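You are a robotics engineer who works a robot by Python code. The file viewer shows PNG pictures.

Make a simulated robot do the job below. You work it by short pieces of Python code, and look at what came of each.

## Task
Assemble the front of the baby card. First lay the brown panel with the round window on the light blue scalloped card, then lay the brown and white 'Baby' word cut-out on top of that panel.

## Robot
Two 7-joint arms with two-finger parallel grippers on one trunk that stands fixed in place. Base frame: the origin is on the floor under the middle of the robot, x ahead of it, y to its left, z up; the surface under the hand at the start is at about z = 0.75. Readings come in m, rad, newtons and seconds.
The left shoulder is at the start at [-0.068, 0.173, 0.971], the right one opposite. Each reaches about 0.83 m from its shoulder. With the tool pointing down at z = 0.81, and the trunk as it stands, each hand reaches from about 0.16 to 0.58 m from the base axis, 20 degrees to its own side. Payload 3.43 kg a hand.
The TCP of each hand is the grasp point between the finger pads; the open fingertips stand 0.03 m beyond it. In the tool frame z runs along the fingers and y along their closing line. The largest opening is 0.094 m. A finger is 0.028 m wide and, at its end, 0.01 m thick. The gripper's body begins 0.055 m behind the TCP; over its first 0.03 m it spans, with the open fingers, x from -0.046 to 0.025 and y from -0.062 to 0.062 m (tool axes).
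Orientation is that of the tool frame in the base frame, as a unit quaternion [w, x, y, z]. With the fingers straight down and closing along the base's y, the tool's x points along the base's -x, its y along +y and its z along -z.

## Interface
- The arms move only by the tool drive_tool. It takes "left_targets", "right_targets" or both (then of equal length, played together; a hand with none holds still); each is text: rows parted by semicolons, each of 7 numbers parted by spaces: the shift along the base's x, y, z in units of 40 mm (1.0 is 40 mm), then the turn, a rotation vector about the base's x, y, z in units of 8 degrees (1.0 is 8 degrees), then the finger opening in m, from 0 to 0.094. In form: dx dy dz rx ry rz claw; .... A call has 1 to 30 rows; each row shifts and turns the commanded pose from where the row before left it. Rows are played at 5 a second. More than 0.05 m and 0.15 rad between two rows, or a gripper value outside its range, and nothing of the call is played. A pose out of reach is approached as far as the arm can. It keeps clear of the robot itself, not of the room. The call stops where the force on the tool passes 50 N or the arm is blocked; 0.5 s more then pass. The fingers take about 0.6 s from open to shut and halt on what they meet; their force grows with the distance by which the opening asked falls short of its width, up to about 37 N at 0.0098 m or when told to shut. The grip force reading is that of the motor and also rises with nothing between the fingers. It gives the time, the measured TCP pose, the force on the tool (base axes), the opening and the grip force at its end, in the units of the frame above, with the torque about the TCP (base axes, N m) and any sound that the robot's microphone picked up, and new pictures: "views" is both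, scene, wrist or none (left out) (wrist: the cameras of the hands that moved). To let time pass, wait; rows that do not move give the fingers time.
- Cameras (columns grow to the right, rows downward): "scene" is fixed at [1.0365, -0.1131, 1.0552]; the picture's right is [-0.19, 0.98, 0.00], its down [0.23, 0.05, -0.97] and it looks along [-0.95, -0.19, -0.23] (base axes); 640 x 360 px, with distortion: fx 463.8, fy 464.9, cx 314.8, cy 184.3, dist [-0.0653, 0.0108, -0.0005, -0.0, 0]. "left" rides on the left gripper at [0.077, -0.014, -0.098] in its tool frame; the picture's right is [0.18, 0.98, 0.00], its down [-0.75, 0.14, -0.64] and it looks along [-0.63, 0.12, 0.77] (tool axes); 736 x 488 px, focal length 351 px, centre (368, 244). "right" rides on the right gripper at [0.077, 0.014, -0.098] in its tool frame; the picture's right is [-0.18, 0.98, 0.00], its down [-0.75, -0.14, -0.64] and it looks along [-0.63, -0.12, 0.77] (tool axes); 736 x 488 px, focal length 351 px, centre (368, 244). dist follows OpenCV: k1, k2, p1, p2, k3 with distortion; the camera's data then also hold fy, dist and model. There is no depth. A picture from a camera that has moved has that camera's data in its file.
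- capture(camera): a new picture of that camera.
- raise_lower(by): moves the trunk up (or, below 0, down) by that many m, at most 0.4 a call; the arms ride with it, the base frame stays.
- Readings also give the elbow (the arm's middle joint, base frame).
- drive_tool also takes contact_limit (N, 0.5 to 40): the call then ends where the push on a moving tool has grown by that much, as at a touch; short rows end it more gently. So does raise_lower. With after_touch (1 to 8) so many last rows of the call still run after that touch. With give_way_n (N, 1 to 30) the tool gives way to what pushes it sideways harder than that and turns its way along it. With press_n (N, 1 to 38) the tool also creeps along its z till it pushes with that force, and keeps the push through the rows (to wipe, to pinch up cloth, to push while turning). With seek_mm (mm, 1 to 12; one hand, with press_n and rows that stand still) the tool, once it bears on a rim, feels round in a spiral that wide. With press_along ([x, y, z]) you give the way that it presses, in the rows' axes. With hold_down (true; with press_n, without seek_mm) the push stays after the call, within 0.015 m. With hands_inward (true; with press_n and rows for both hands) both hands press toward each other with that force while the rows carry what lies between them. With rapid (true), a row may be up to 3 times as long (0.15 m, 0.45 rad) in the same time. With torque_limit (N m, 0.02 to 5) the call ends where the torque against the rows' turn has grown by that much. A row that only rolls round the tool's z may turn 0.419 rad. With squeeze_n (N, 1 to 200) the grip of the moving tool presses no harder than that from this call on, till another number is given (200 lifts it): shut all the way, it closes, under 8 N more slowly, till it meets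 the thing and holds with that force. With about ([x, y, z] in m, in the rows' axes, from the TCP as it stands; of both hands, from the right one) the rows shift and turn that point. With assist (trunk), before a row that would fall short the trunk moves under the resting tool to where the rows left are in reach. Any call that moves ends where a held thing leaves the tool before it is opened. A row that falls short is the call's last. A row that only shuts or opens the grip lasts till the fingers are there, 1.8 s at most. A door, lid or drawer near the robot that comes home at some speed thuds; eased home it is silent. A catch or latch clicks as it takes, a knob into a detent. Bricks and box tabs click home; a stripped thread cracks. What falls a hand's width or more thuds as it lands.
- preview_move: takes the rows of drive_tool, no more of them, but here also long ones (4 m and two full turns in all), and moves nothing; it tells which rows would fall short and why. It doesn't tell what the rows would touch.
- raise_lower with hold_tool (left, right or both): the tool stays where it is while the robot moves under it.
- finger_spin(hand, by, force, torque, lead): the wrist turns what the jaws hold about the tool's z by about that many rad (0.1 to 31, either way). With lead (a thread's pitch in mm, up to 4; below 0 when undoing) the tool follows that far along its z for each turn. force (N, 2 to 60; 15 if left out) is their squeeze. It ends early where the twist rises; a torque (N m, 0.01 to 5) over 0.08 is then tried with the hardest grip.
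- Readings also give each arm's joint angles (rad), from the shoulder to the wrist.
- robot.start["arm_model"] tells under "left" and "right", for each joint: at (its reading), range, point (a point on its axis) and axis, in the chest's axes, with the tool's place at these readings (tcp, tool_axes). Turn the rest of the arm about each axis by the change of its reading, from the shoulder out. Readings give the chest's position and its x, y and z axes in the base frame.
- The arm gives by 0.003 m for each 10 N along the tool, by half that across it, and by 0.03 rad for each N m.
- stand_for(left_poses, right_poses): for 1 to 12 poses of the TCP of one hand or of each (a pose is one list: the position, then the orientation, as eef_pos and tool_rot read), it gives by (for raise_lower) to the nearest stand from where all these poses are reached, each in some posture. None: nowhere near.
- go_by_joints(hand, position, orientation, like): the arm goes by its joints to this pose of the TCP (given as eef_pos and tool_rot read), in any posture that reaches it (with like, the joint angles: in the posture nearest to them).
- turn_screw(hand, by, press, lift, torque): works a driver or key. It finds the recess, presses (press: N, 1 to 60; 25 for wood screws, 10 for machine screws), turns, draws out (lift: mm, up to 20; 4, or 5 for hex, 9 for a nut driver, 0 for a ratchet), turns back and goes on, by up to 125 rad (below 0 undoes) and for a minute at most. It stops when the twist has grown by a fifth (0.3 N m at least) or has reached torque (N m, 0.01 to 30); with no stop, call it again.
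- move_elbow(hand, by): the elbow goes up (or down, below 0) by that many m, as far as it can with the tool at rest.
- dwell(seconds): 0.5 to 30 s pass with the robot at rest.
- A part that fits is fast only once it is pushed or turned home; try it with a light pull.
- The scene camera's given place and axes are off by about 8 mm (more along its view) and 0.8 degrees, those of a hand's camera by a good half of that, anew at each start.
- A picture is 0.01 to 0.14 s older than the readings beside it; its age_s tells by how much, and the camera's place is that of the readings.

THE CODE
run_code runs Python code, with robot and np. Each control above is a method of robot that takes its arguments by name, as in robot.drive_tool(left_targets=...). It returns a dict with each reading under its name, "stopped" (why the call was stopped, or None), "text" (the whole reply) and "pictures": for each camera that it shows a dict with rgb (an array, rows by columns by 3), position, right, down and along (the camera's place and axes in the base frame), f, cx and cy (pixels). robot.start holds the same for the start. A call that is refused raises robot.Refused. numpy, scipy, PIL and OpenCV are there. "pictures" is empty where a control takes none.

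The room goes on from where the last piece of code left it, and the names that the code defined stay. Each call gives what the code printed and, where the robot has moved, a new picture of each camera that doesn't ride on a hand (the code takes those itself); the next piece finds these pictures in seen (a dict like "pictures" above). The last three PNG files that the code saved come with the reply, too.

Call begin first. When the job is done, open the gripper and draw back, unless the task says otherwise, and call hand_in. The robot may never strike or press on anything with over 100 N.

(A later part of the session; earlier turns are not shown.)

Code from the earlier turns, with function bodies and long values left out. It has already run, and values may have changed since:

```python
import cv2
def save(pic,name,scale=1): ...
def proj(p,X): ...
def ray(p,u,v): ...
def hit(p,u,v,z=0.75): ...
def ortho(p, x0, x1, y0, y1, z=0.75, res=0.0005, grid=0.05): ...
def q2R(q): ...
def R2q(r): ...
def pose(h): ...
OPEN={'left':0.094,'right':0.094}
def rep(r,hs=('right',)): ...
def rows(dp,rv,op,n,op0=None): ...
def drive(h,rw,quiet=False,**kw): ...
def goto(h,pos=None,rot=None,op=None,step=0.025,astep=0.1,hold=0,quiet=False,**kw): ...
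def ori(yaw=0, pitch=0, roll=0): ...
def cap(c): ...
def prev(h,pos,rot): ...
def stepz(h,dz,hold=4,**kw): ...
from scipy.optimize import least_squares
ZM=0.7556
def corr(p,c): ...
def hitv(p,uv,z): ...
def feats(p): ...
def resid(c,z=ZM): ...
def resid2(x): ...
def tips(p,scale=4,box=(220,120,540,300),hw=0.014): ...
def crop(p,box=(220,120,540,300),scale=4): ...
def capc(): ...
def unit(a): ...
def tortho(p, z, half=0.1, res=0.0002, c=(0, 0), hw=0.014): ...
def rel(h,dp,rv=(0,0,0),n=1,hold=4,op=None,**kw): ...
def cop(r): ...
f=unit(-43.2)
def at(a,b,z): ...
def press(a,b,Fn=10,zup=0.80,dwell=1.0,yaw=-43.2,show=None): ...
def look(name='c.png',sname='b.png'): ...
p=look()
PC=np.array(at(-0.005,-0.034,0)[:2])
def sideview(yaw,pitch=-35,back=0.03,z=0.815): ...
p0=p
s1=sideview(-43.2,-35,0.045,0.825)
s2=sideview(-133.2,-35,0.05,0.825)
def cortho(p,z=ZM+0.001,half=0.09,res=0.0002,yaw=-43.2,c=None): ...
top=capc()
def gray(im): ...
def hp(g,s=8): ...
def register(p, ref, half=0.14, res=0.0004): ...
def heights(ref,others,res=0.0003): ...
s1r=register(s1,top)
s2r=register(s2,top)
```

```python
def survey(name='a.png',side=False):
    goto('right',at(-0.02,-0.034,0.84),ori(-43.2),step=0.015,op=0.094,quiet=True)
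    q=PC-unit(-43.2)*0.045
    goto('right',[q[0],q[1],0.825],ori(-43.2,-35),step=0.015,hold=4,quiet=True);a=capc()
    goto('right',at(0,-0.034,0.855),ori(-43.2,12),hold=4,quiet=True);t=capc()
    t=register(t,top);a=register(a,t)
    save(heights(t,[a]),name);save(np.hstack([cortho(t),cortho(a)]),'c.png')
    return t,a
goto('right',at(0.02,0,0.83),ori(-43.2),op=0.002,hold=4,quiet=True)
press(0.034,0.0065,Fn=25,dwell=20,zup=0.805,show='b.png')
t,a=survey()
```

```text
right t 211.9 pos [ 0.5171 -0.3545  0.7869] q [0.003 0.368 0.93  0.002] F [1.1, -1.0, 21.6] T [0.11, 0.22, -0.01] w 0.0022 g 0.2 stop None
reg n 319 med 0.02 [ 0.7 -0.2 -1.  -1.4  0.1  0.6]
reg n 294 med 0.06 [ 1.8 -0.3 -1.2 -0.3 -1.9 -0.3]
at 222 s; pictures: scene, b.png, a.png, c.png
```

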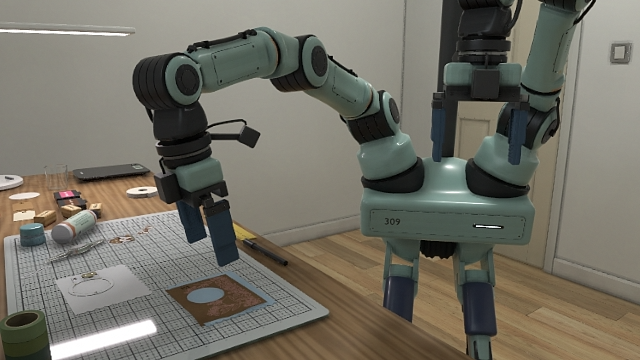

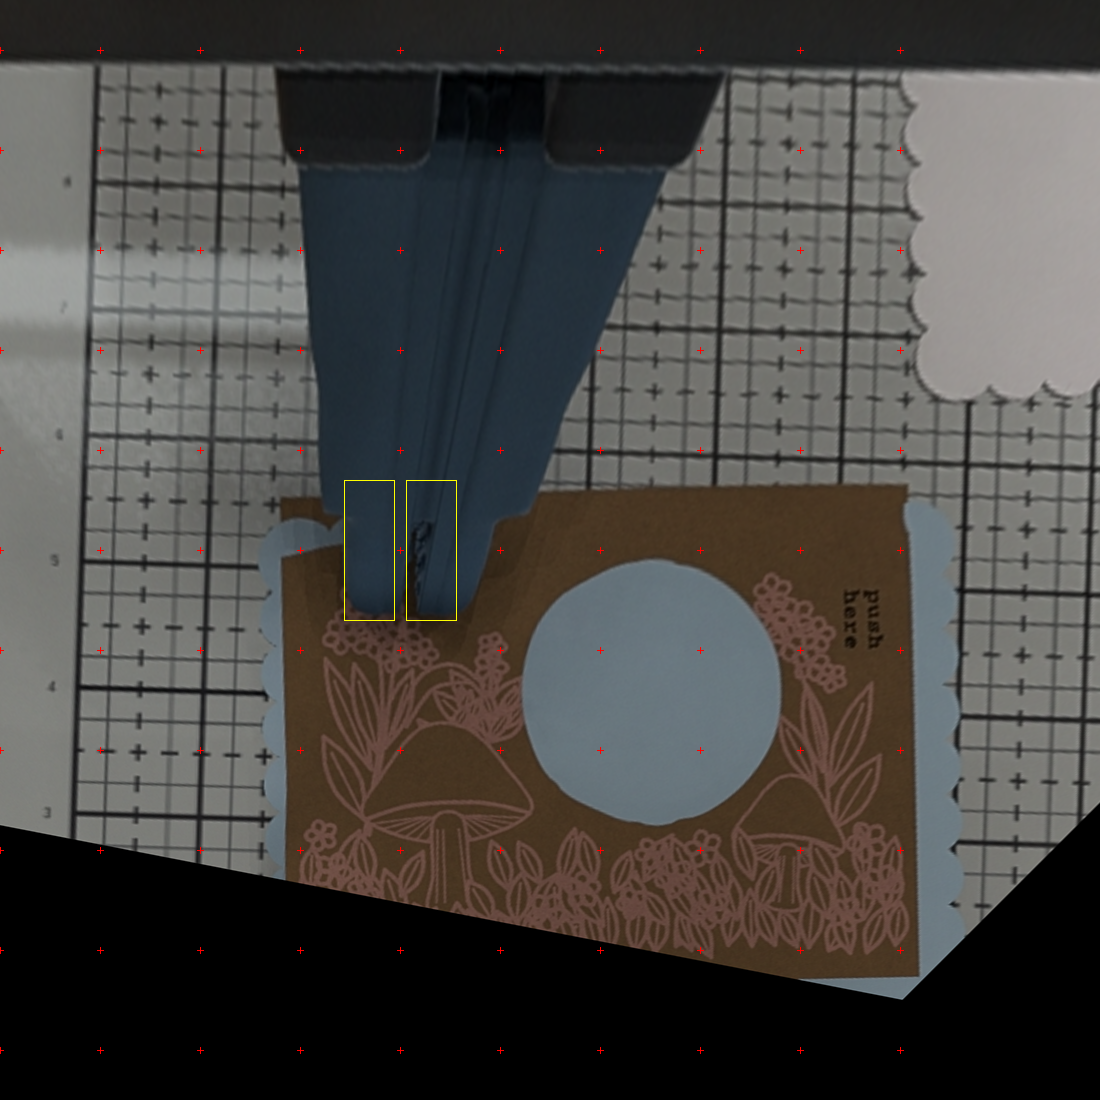

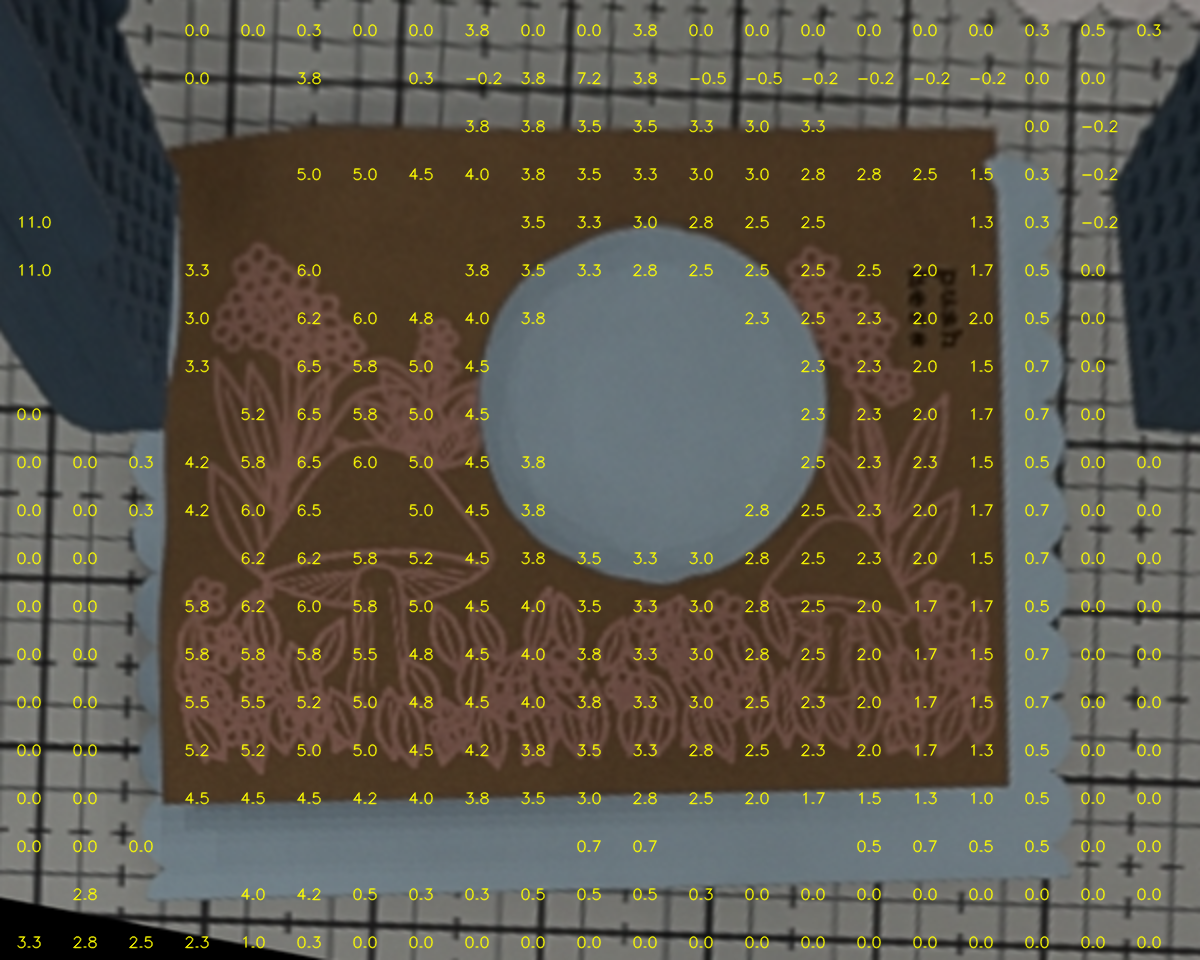

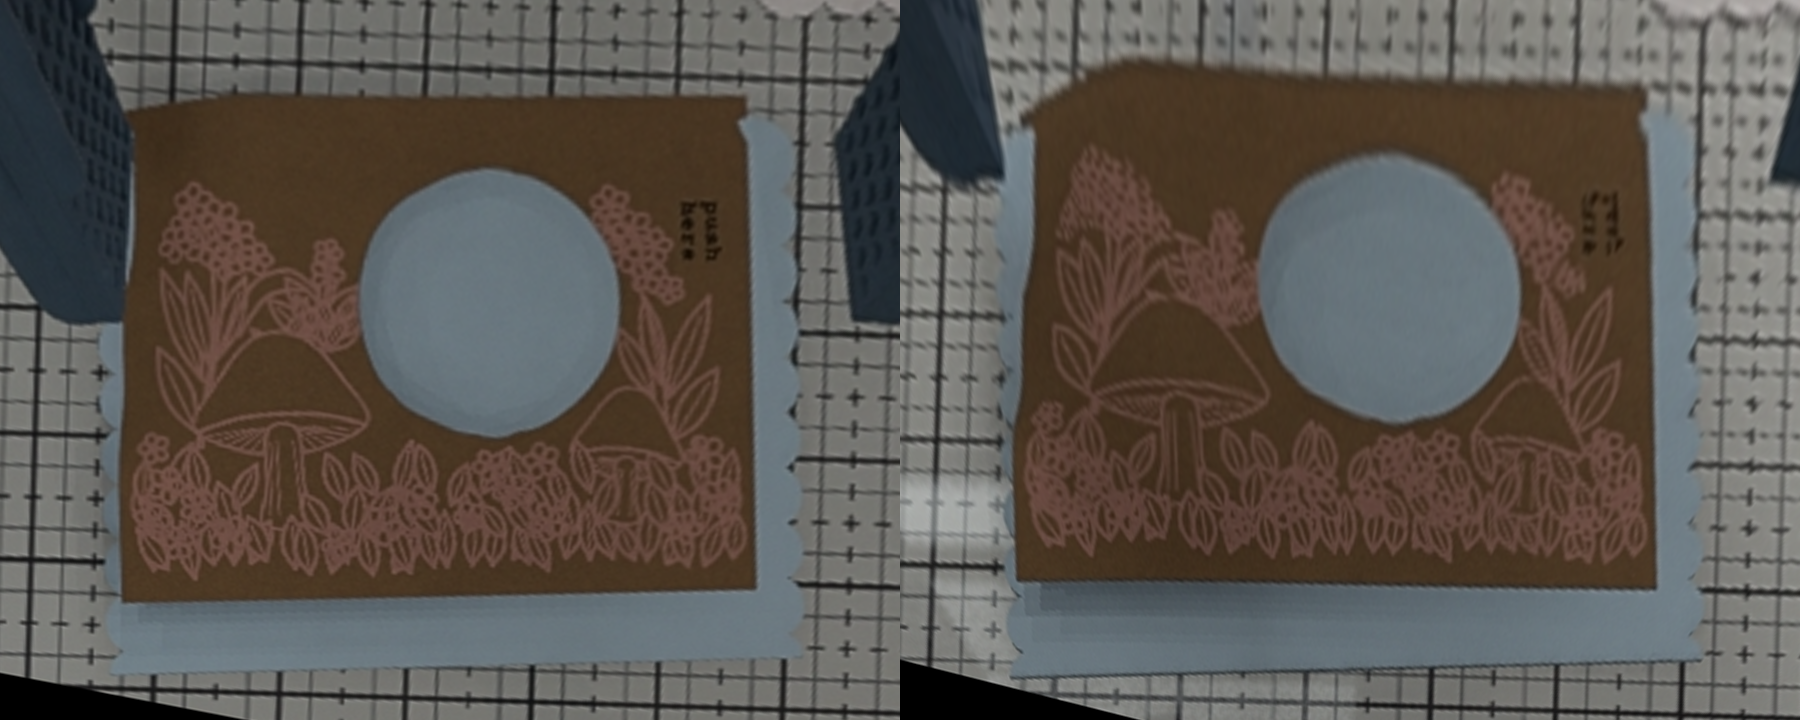

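```python
goto('right',[0.485,-0.325,0.86],ori(-100,-10),quiet=True)
q=PC-unit(-133.2)*0.06+f*0.025
goto('right',[q[0],q[1],0.82],ori(-133.2,-35),step=0.015,hold=4);s2=capc()
save(np.rot90(s2['rgb'],2),'a.png',2)
save(np.rot90(crop(s2,(330,0,600,200),5),2),'b.png')
sc=cap('scene');save(crop(sc,(150,250,300,340),8),'c.png')
```

```text
right t 225.7 pos [ 0.5044 -0.3288  0.8379] q [ 0.09   0.836  0.51  -0.18 ] F [-0.1, -0.1, 0.1] T [0.01, 0.01, -0.01] w 0.0936 g 0.1 stop None
at 226 s; pictures: scene, a.png, b.png, c.png
```

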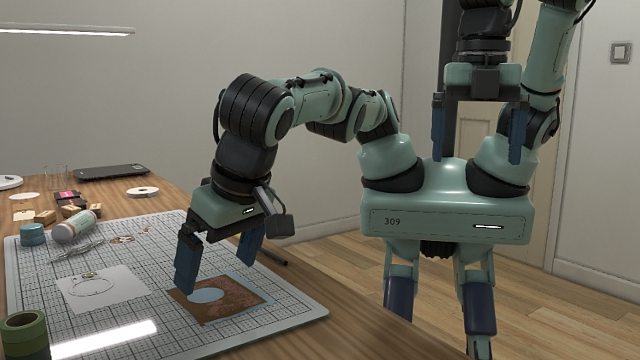

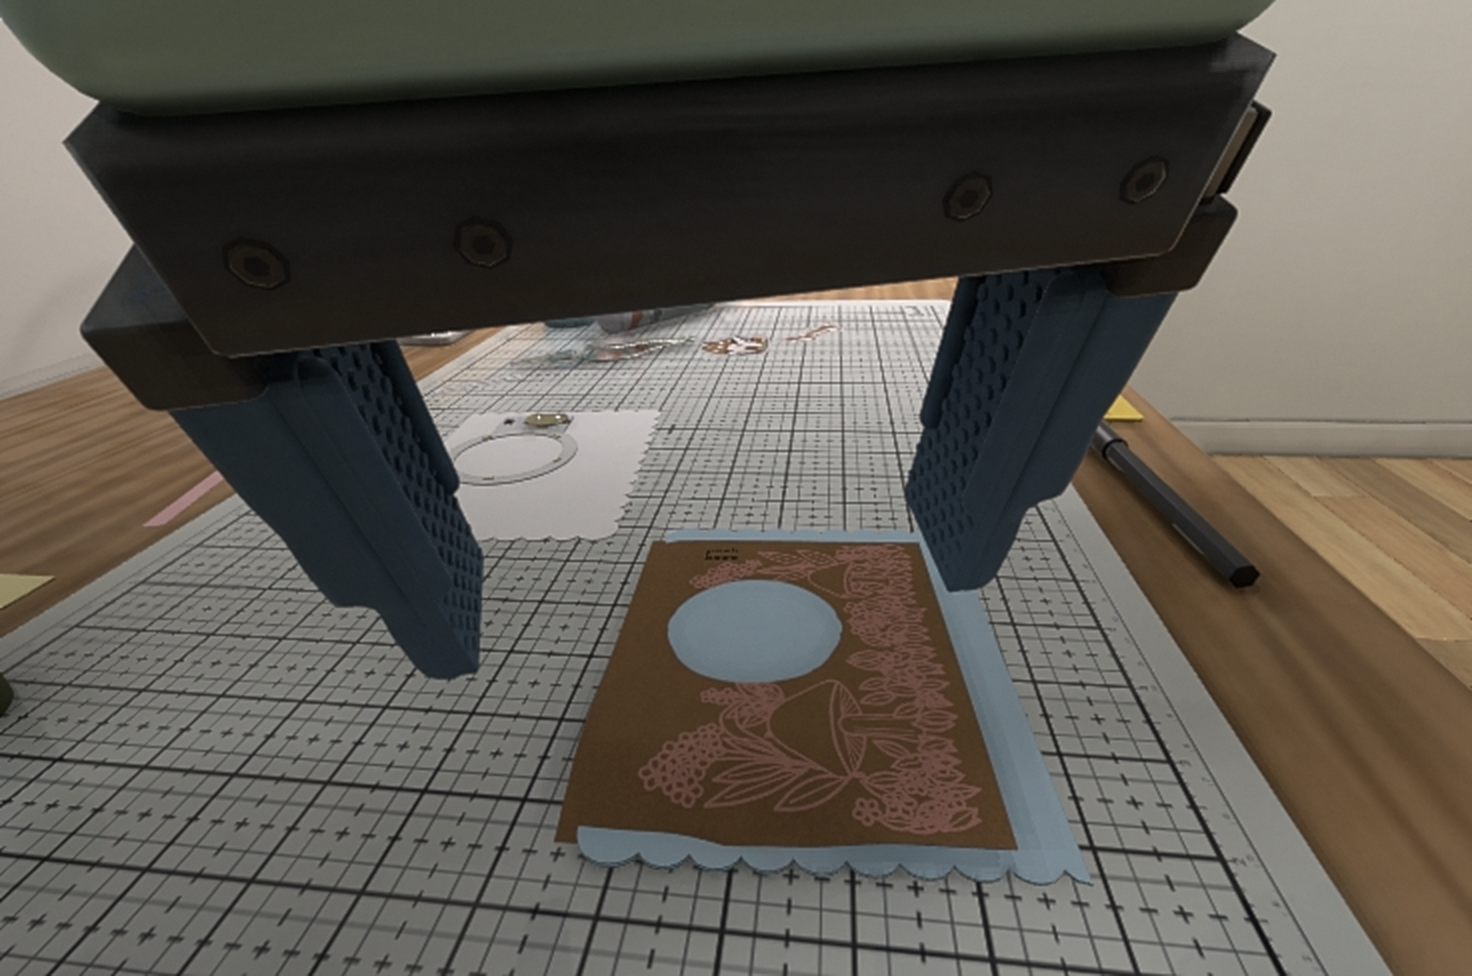

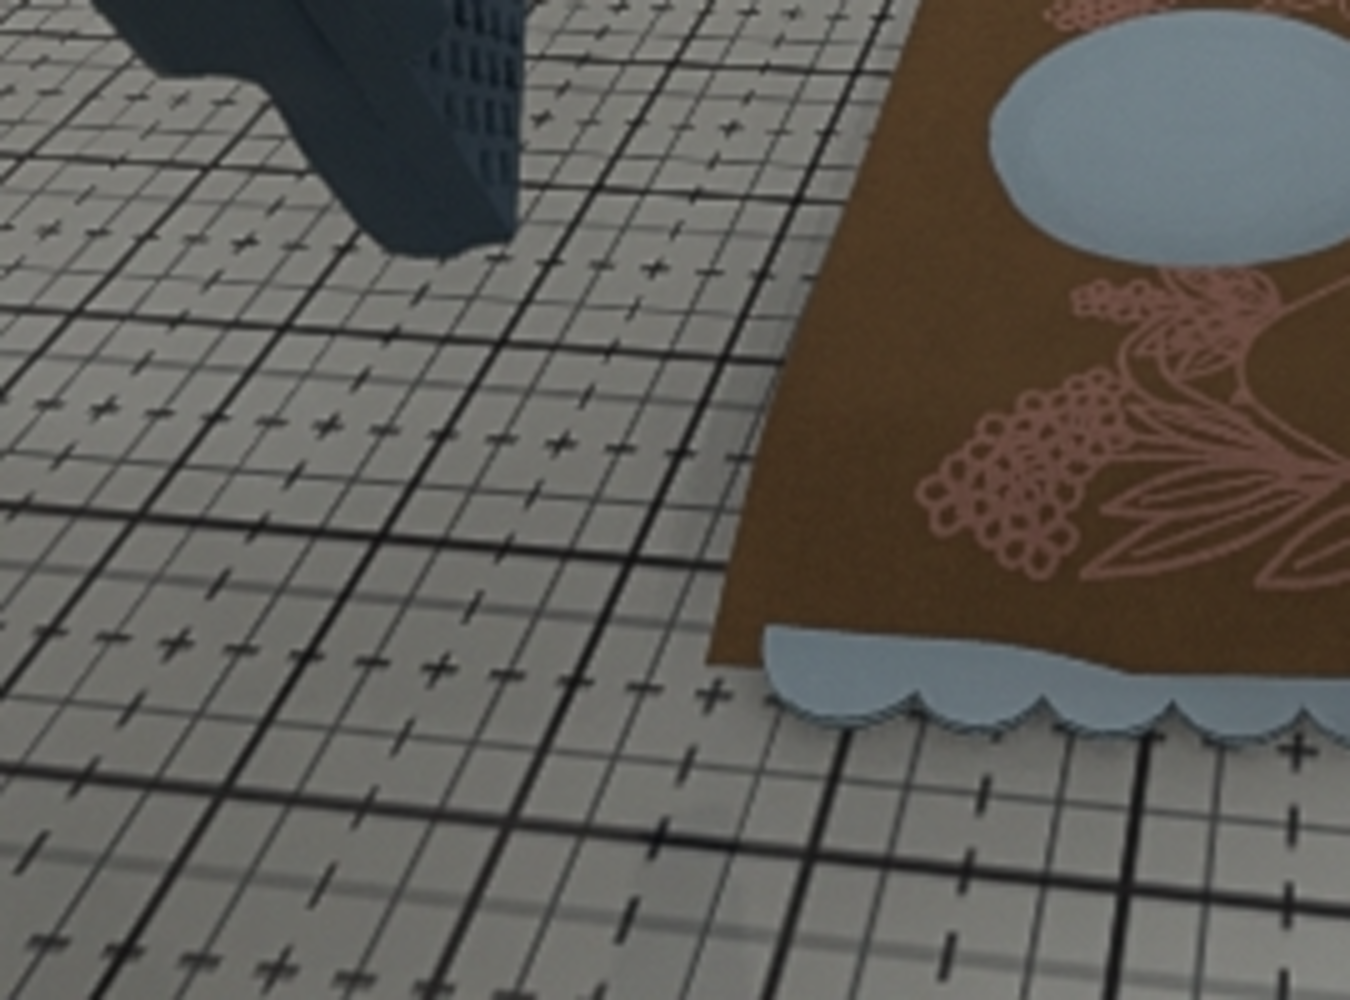

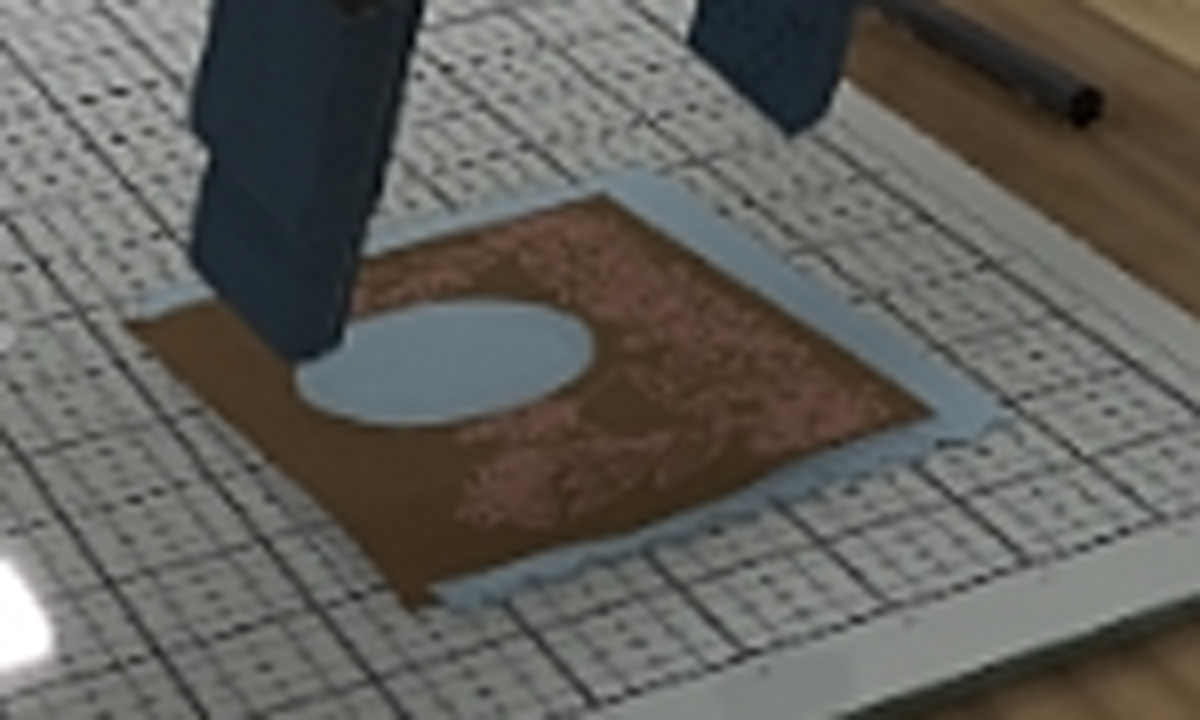

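```python
goto('right',[0.485,-0.325,0.86],ori(-100,-10),quiet=True)
r=goto('right',at(-0.002,-0.003,0.81),ori(-42.2),op=0.066,hold=4)
p=capc();save(tortho(p,ZM+0.004,c=(0,-0.02),half=0.11),'c.png')
```

```text
right t 230.2 pos [ 0.4834 -0.3387  0.8092] q [0.001 0.362 0.932 0.002] F [0.4, 0.2, 0.3] T [0.02, 0.06, 0.0] w 0.0661 g 0.0 stop None
at 230 s; pictures: scene, c.png
```

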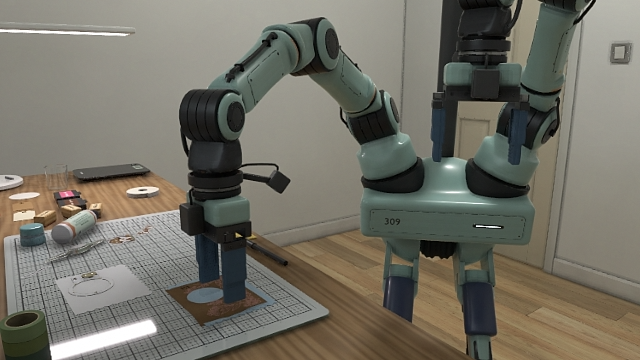

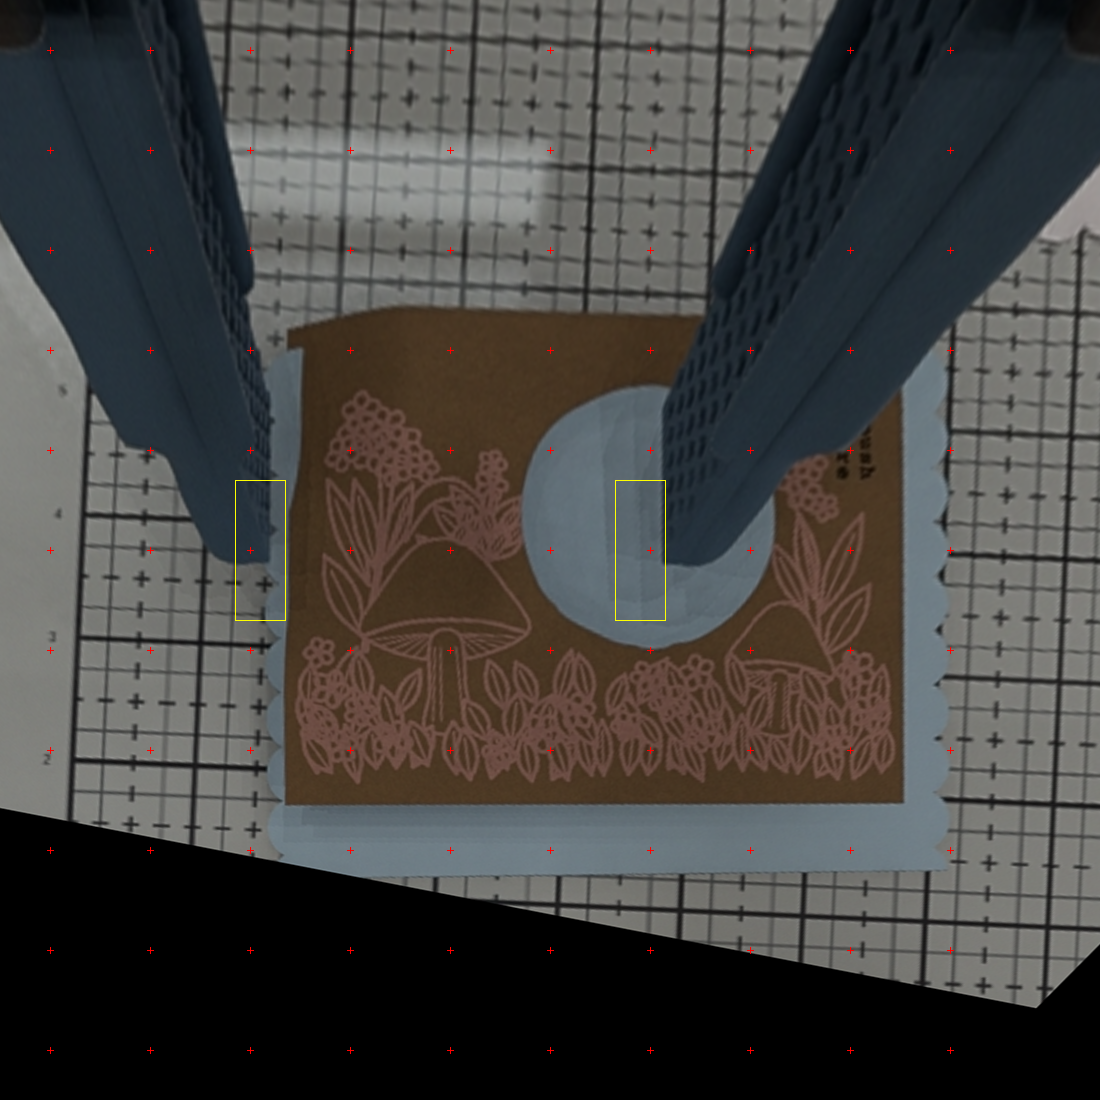

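```python
goto('right',at(0,-0.02,0.86),ori(-43.2),quiet=True)
prev('right',[0.10,-0.67,0.86],ori(-44))
prev('right',[0.10,-0.67,0.78],ori(-44))
r=goto('right',[0.10,-0.67,0.87],ori(-44),op=0.094,hold=4)
p=capc();save(p,'a.png',2);save(tortho(p,0.751,half=0.2,res=0.0004),'c.png')
```

```text
every row is in reach
every row is in reach
right t 236.3 pos [ 0.0993 -0.6663  0.873 ] q [ 0.     0.373  0.928 -0.002] F [0.3, -0.2, 0.8] T [-0.01, -0.01, 0.0] w 0.0939 g 0.0 stop None
at 236 s; pictures: scene, a.png, c.png
```

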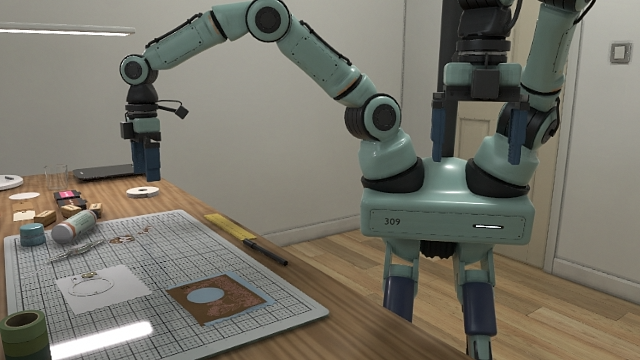

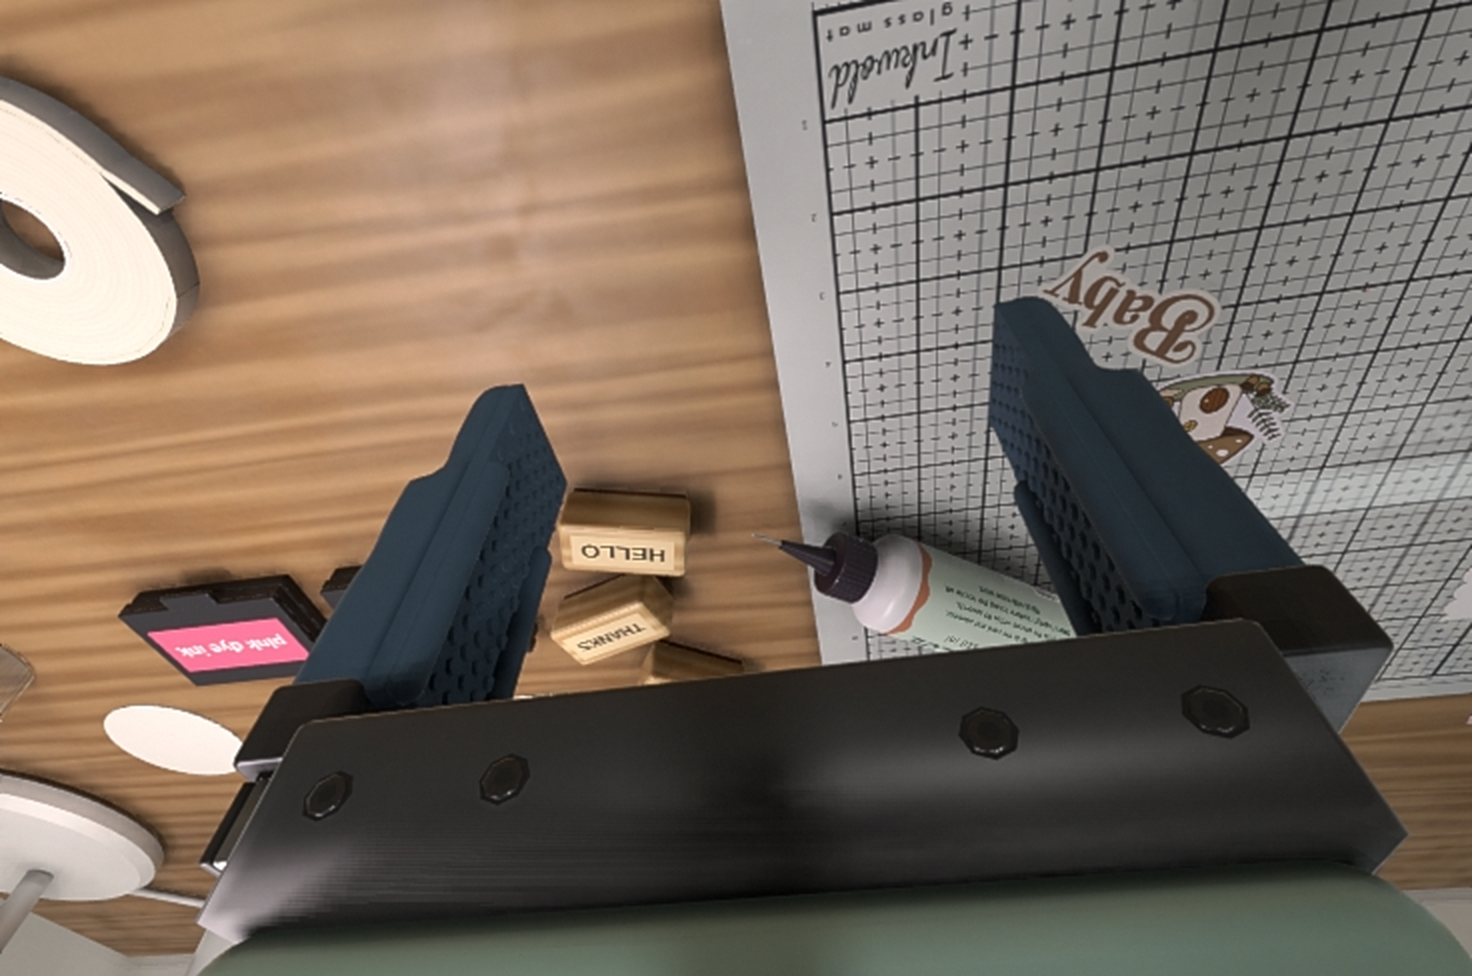

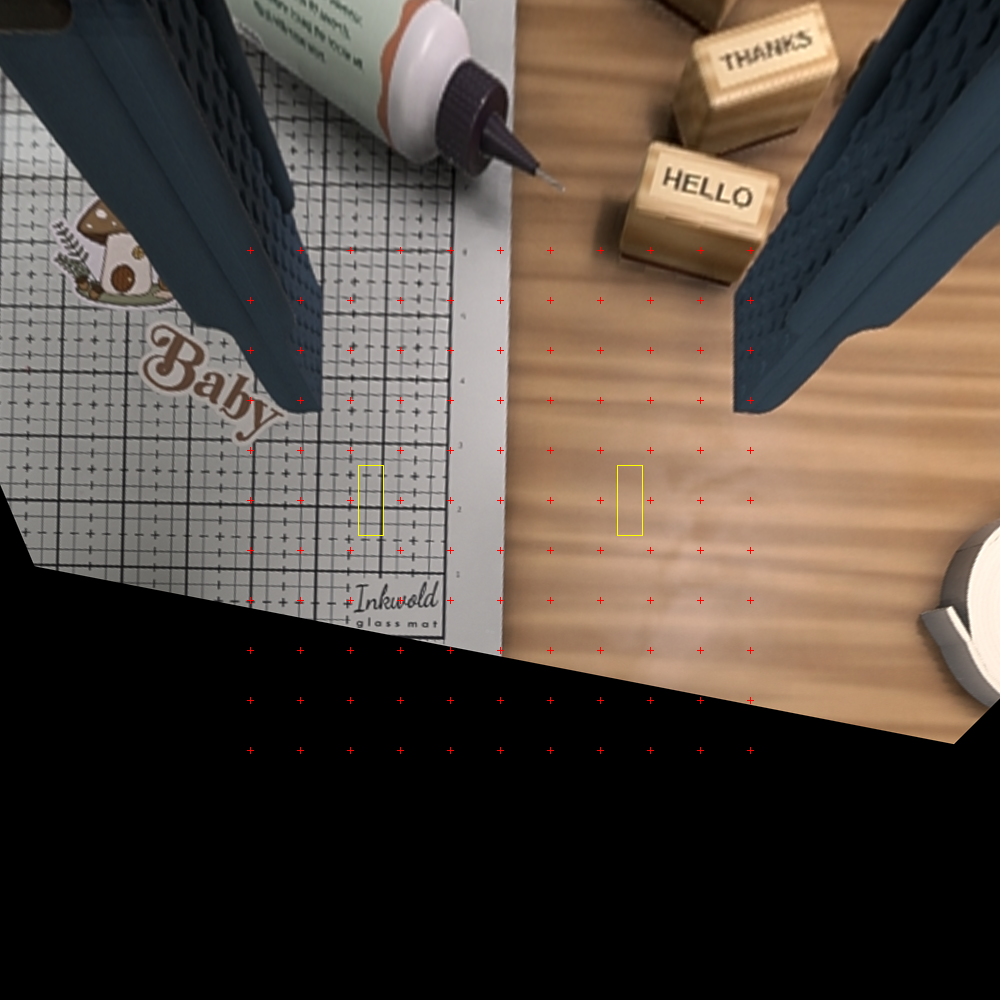

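```python
f2=unit(-45.0);n2=unit(45.0)
E0=np.array([0.0993,-0.6663])-n2*0.002   # on the mat's right edge
def at2(a,b,z): q=E0+f2*a+n2*b;return [q[0],q[1],z]
def touch(Fn=3,step=0.0008,n=14):
    for i in range(n):
        r=stepz('right',-step,hold=3,quiet=True)
        if r['right_contact_force'][2]>Fn: break
    rep(r);return r
goto('right',at2(0,0.015,0.80),ori(-45),op=0.002,hold=2,quiet=True)
goto('right',at2(0,0.015,0.789),ori(-45),step=0.004,hold=2,quiet=True)
touch()
pm=capc();save(tortho(pm,ZM,half=0.1),'a.png')
rel('right',[0,0,0.008],n=2,hold=1,quiet=True)
goto('right',at2(0,-0.03,0.793),ori(-45),step=0.01,hold=2,quiet=True)
goto('right',at2(0,-0.03,0.785),ori(-45),step=0.003,hold=2,quiet=True)
touch()
pt=capc();save(tortho(pt,ZM,half=0.1),'b.png')
rel('right',[0,0,0.03],n=4,hold=1,quiet=True)
```

```text
right t 244.0 pos [ 0.1075 -0.6577  0.785 ] q [0.002 0.38  0.925 0.   ] F [1.8, -2.6, 3.6] T [-0.02, 0.03, 0.02] w 0.0037 g 0.2 stop None
right t 255.7 pos [ 0.0791 -0.6879  0.7798] q [0.    0.385 0.923 0.001] F [0.1, 0.0, 4.6] T [0.04, 0.05, 0.0] w 0.0036 g 0.1 stop None
at 257 s; pictures: scene, a.png, b.png
```

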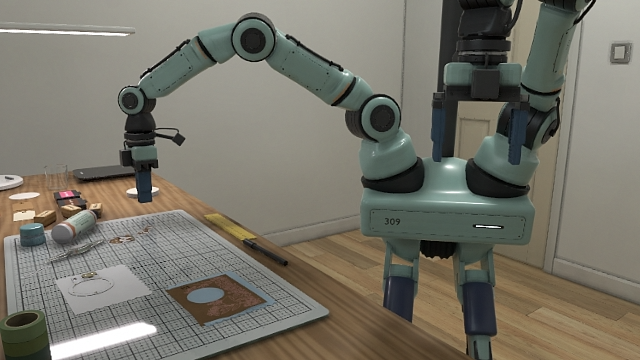

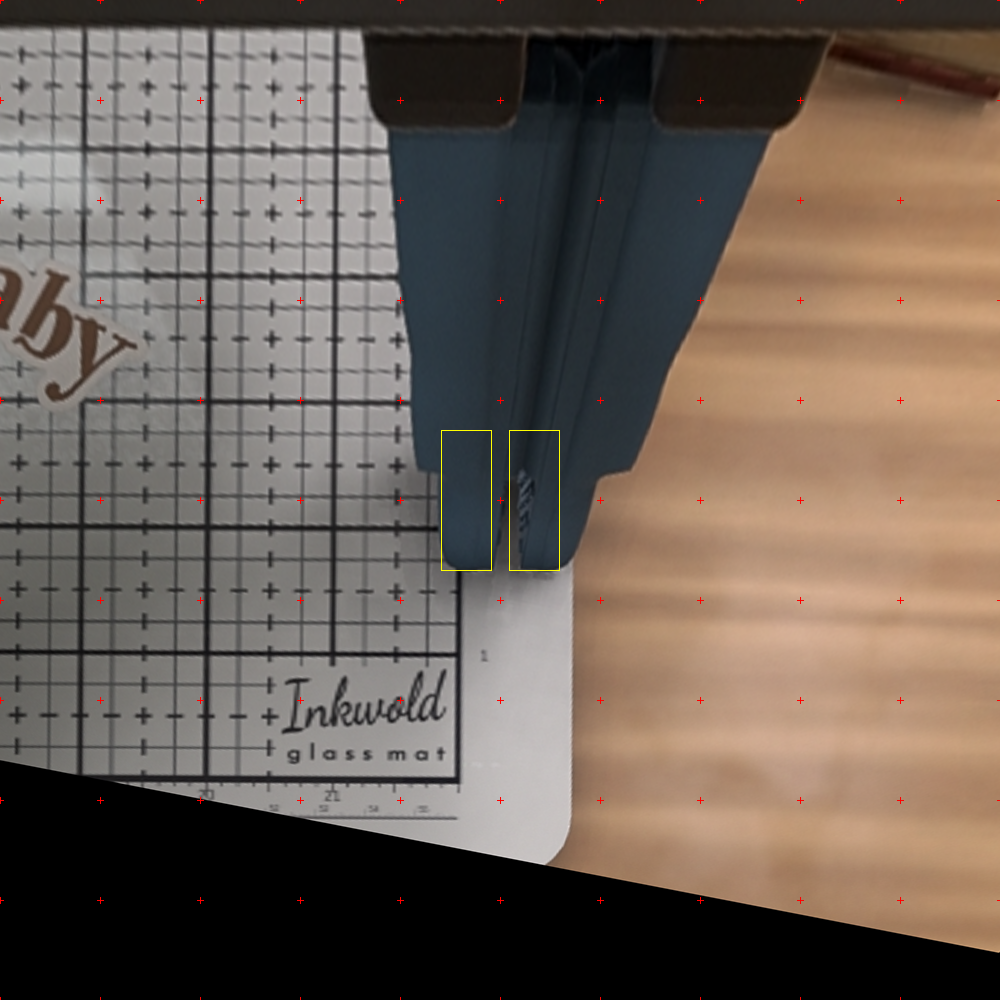

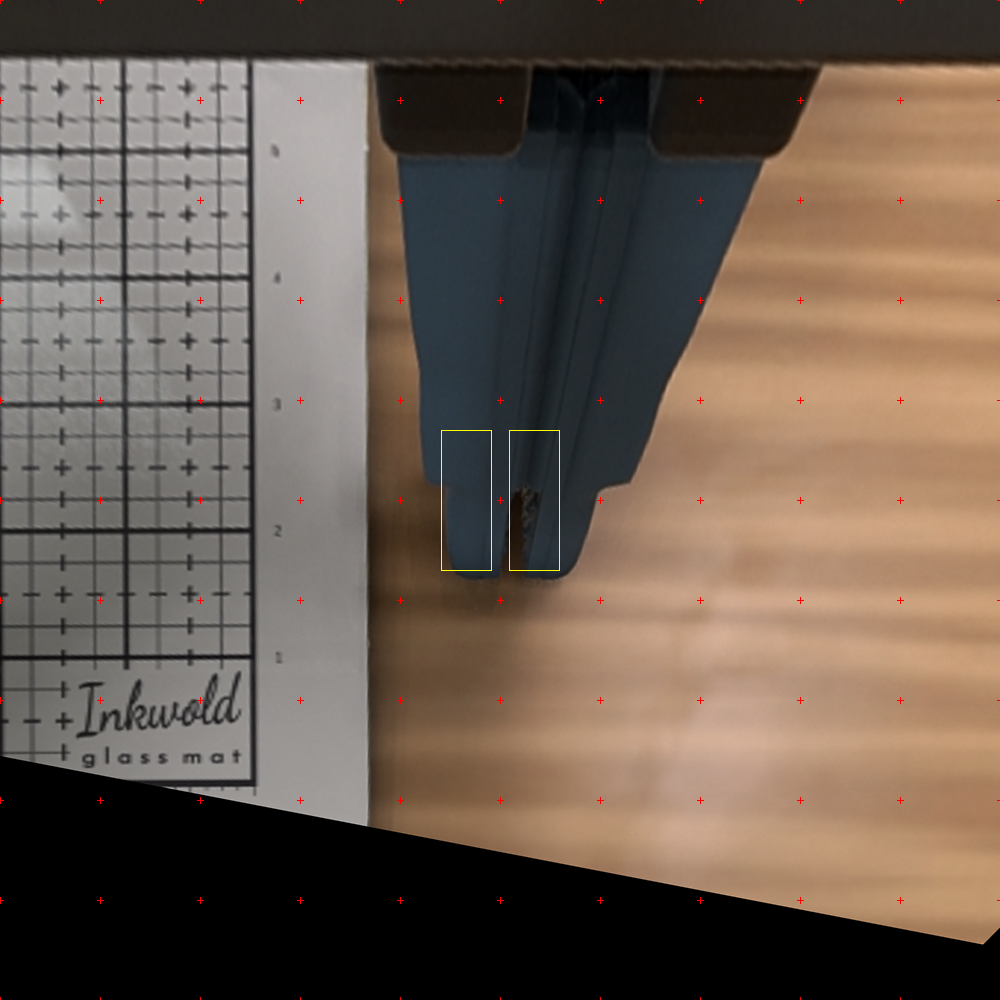

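```python
goto('right',at2(0,-0.02,0.86),ori(-45),quiet=True)
goto('right',[0.4931,-0.3379,0.85],ori(-42.3),op=0.064,quiet=True)
goto('right',[0.4931,-0.3379,0.805],ori(-42.3),hold=3,quiet=True)
r=goto('right',[0.4931,-0.3379,0.795],ori(-42.3),step=0.005,hold=4)
p=capc();save(tortho(p,ZM+0.004,c=(0,-0.02),half=0.11),'c.png')
```

```text
right t 266.3 pos [ 0.4926 -0.3385  0.7946] q [-0.001  0.362  0.932 -0.001] F [-0.5, 0.3, 0.6] T [-0.02, 0.0, -0.03] w 0.0638 g 0.0 stop None
at 266 s; pictures: scene, c.png
```

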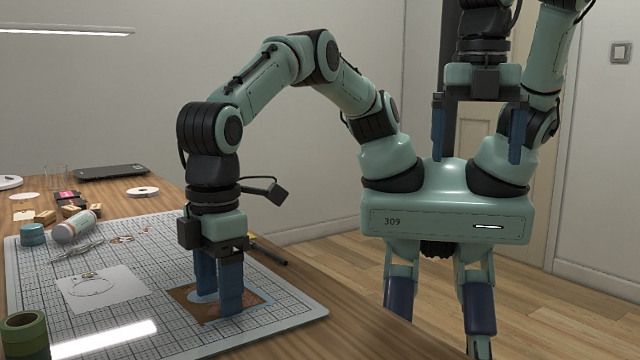

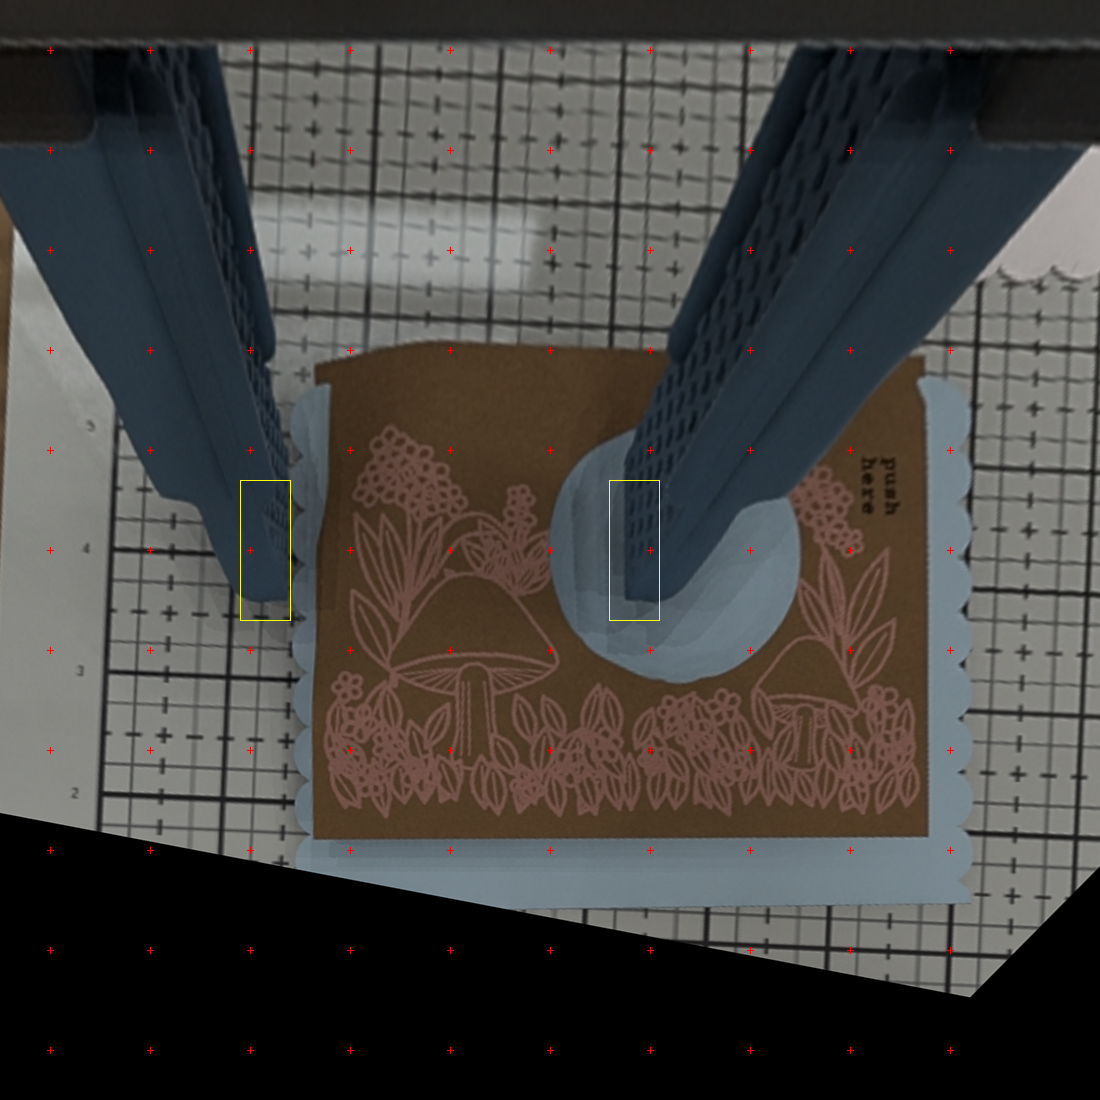

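```python
f=unit(-42.3);nl=unit(47.7)
d=nl*0.001-f*0.002
r=rel('right',[d[0],d[1],-0.005],n=3,hold=4)
for i in range(6):
    r=stepz('right',-0.0006,hold=8)
    if r['right_contact_force'][2]>0.9: break
p=capc();save(tortho(p,ZM+0.003,c=(0,-0.02),half=0.11),'c.png')
```

```text
right t 267.8 pos [ 0.4921 -0.337   0.7883] q [-0.001  0.362  0.932 -0.001] F [0.6, -0.5, 0.1] T [0.01, 0.02, 0.0] w 0.0638 g 0.1 stop None
right t 269.7 pos [ 0.4922 -0.3371  0.7884] q [-0.001  0.362  0.932 -0.001] F [0.5, -0.2, -0.8] T [0.0, 0.0, 0.01] w 0.0638 g 0.0 stop None
right t 271.6 pos [ 0.4902 -0.3366  0.7876] q [-0.001  0.362  0.932 -0.001] F [0.2, 0.1, 0.0] T [-0.01, 0.0, -0.02] w 0.0638 g 0.0 stop None
right t 273.5 pos [ 0.491  -0.3364  0.7873] q [-0.001  0.362  0.932 -0.001] F [0.5, 0.0, 0.0] T [0.02, -0.01, 0.01] w 0.0638 g 0.1 stop None
right t 275.4 pos [ 0.4895 -0.3367  0.787 ] q [-0.001  0.362  0.932 -0.001] F [0.3, -0.2, 0.4] T [0.0, 0.0, 0.0] w 0.0638 g 0.0 stop None
right t 278.0 pos [ 0.4899 -0.3355  0.7854] q [-0.001  0.362  0.932  0.   ] F [-0.5, -0.5, 0.3] T [0.02, -0.01, -0.02] w 0.0638 g 0.0 stop None
right t 279.9 pos [ 0.4899 -0.3353  0.7853] q [0.    0.362 0.932 0.   ] F [0.0, 0.4, 2.4] T [0.01, 0.01, -0.02] w 0.0638 g 0.1 stop None
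at 280 s; pictures: scene, c.png
```

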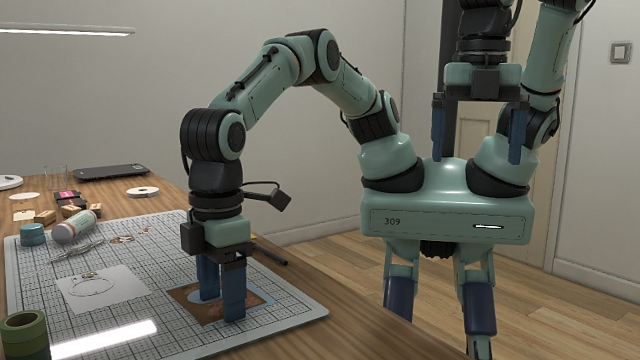

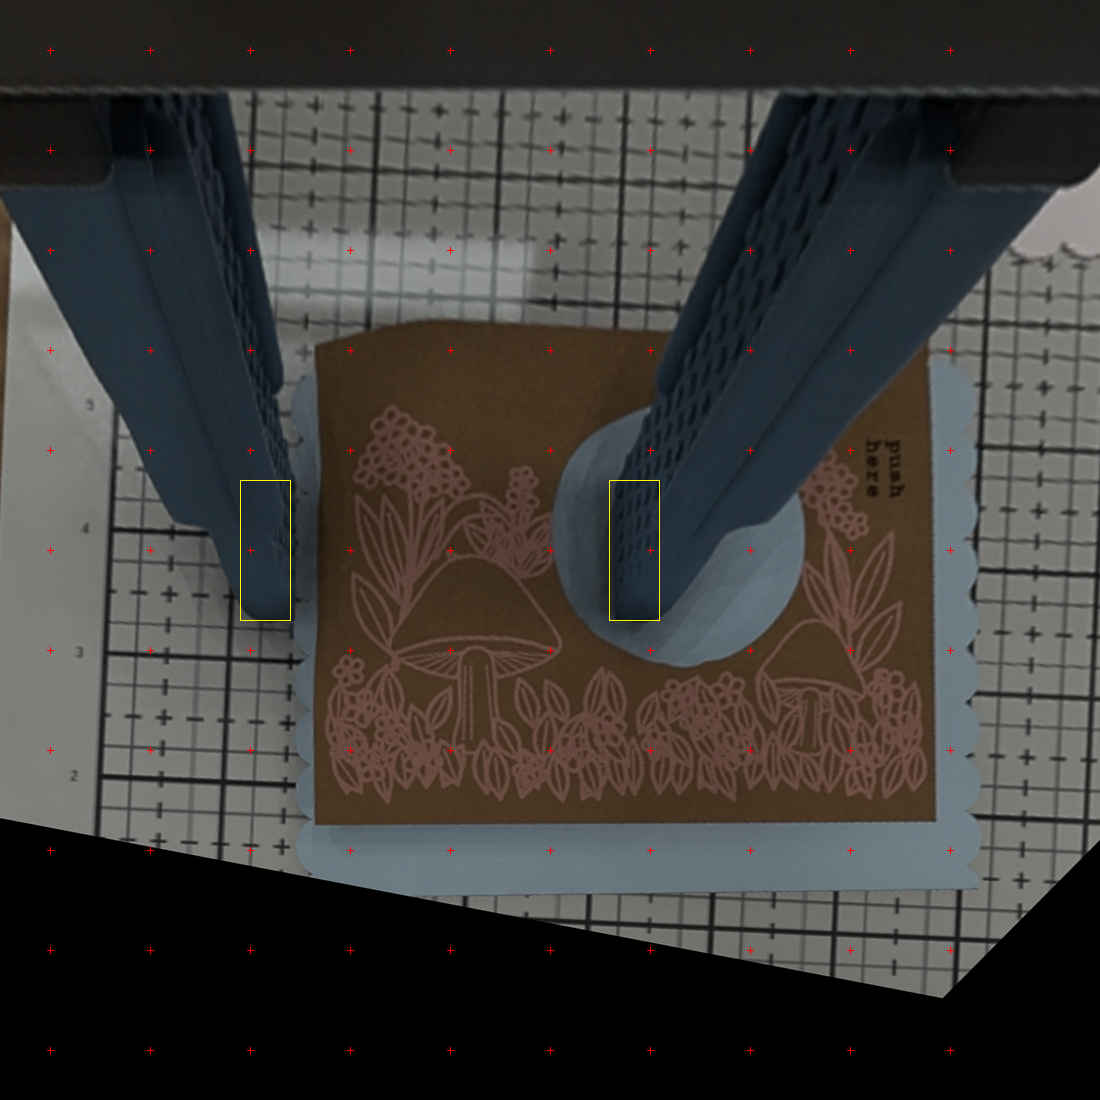

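```python
r=stepz('right',0.002,hold=4)
def close_to(w,sq=2,hold=6):
    OPEN['right']=w
    return drive('right',rows([0,0,0],[0,0,0],w,hold),squeeze_n=sq)
r=close_to(0.058)
p=capc();save(tortho(p,ZM+0.003,c=(0,-0.02),half=0.11),'a.png')
r=close_to(0.054)
p=capc();save(tortho(p,ZM+0.003,c=(0,-0.02),half=0.11),'c.png')
```

```text
right t 281.0 pos [ 0.49   -0.3356  0.7883] q [-0.001  0.362  0.932 -0.001] F [0.3, -0.3, -0.4] T [0.0, 0.03, -0.02] w 0.0638 g 0.1 stop None
right t 282.6 pos [ 0.49   -0.3356  0.7883] q [-0.001  0.362  0.932 -0.001] F [-0.4, -0.6, 0.0] T [0.02, 0.01, -0.02] w 0.058 g 0.0 stop None
right t 284.2 pos [ 0.4899 -0.3356  0.7884] q [-0.001  0.362  0.932 -0.001] F [0.7, 0.3, 1.1] T [0.0, -0.01, 0.04] w 0.054 g 2.1 stop None
at 284 s; pictures: scene, a.png, c.png
```

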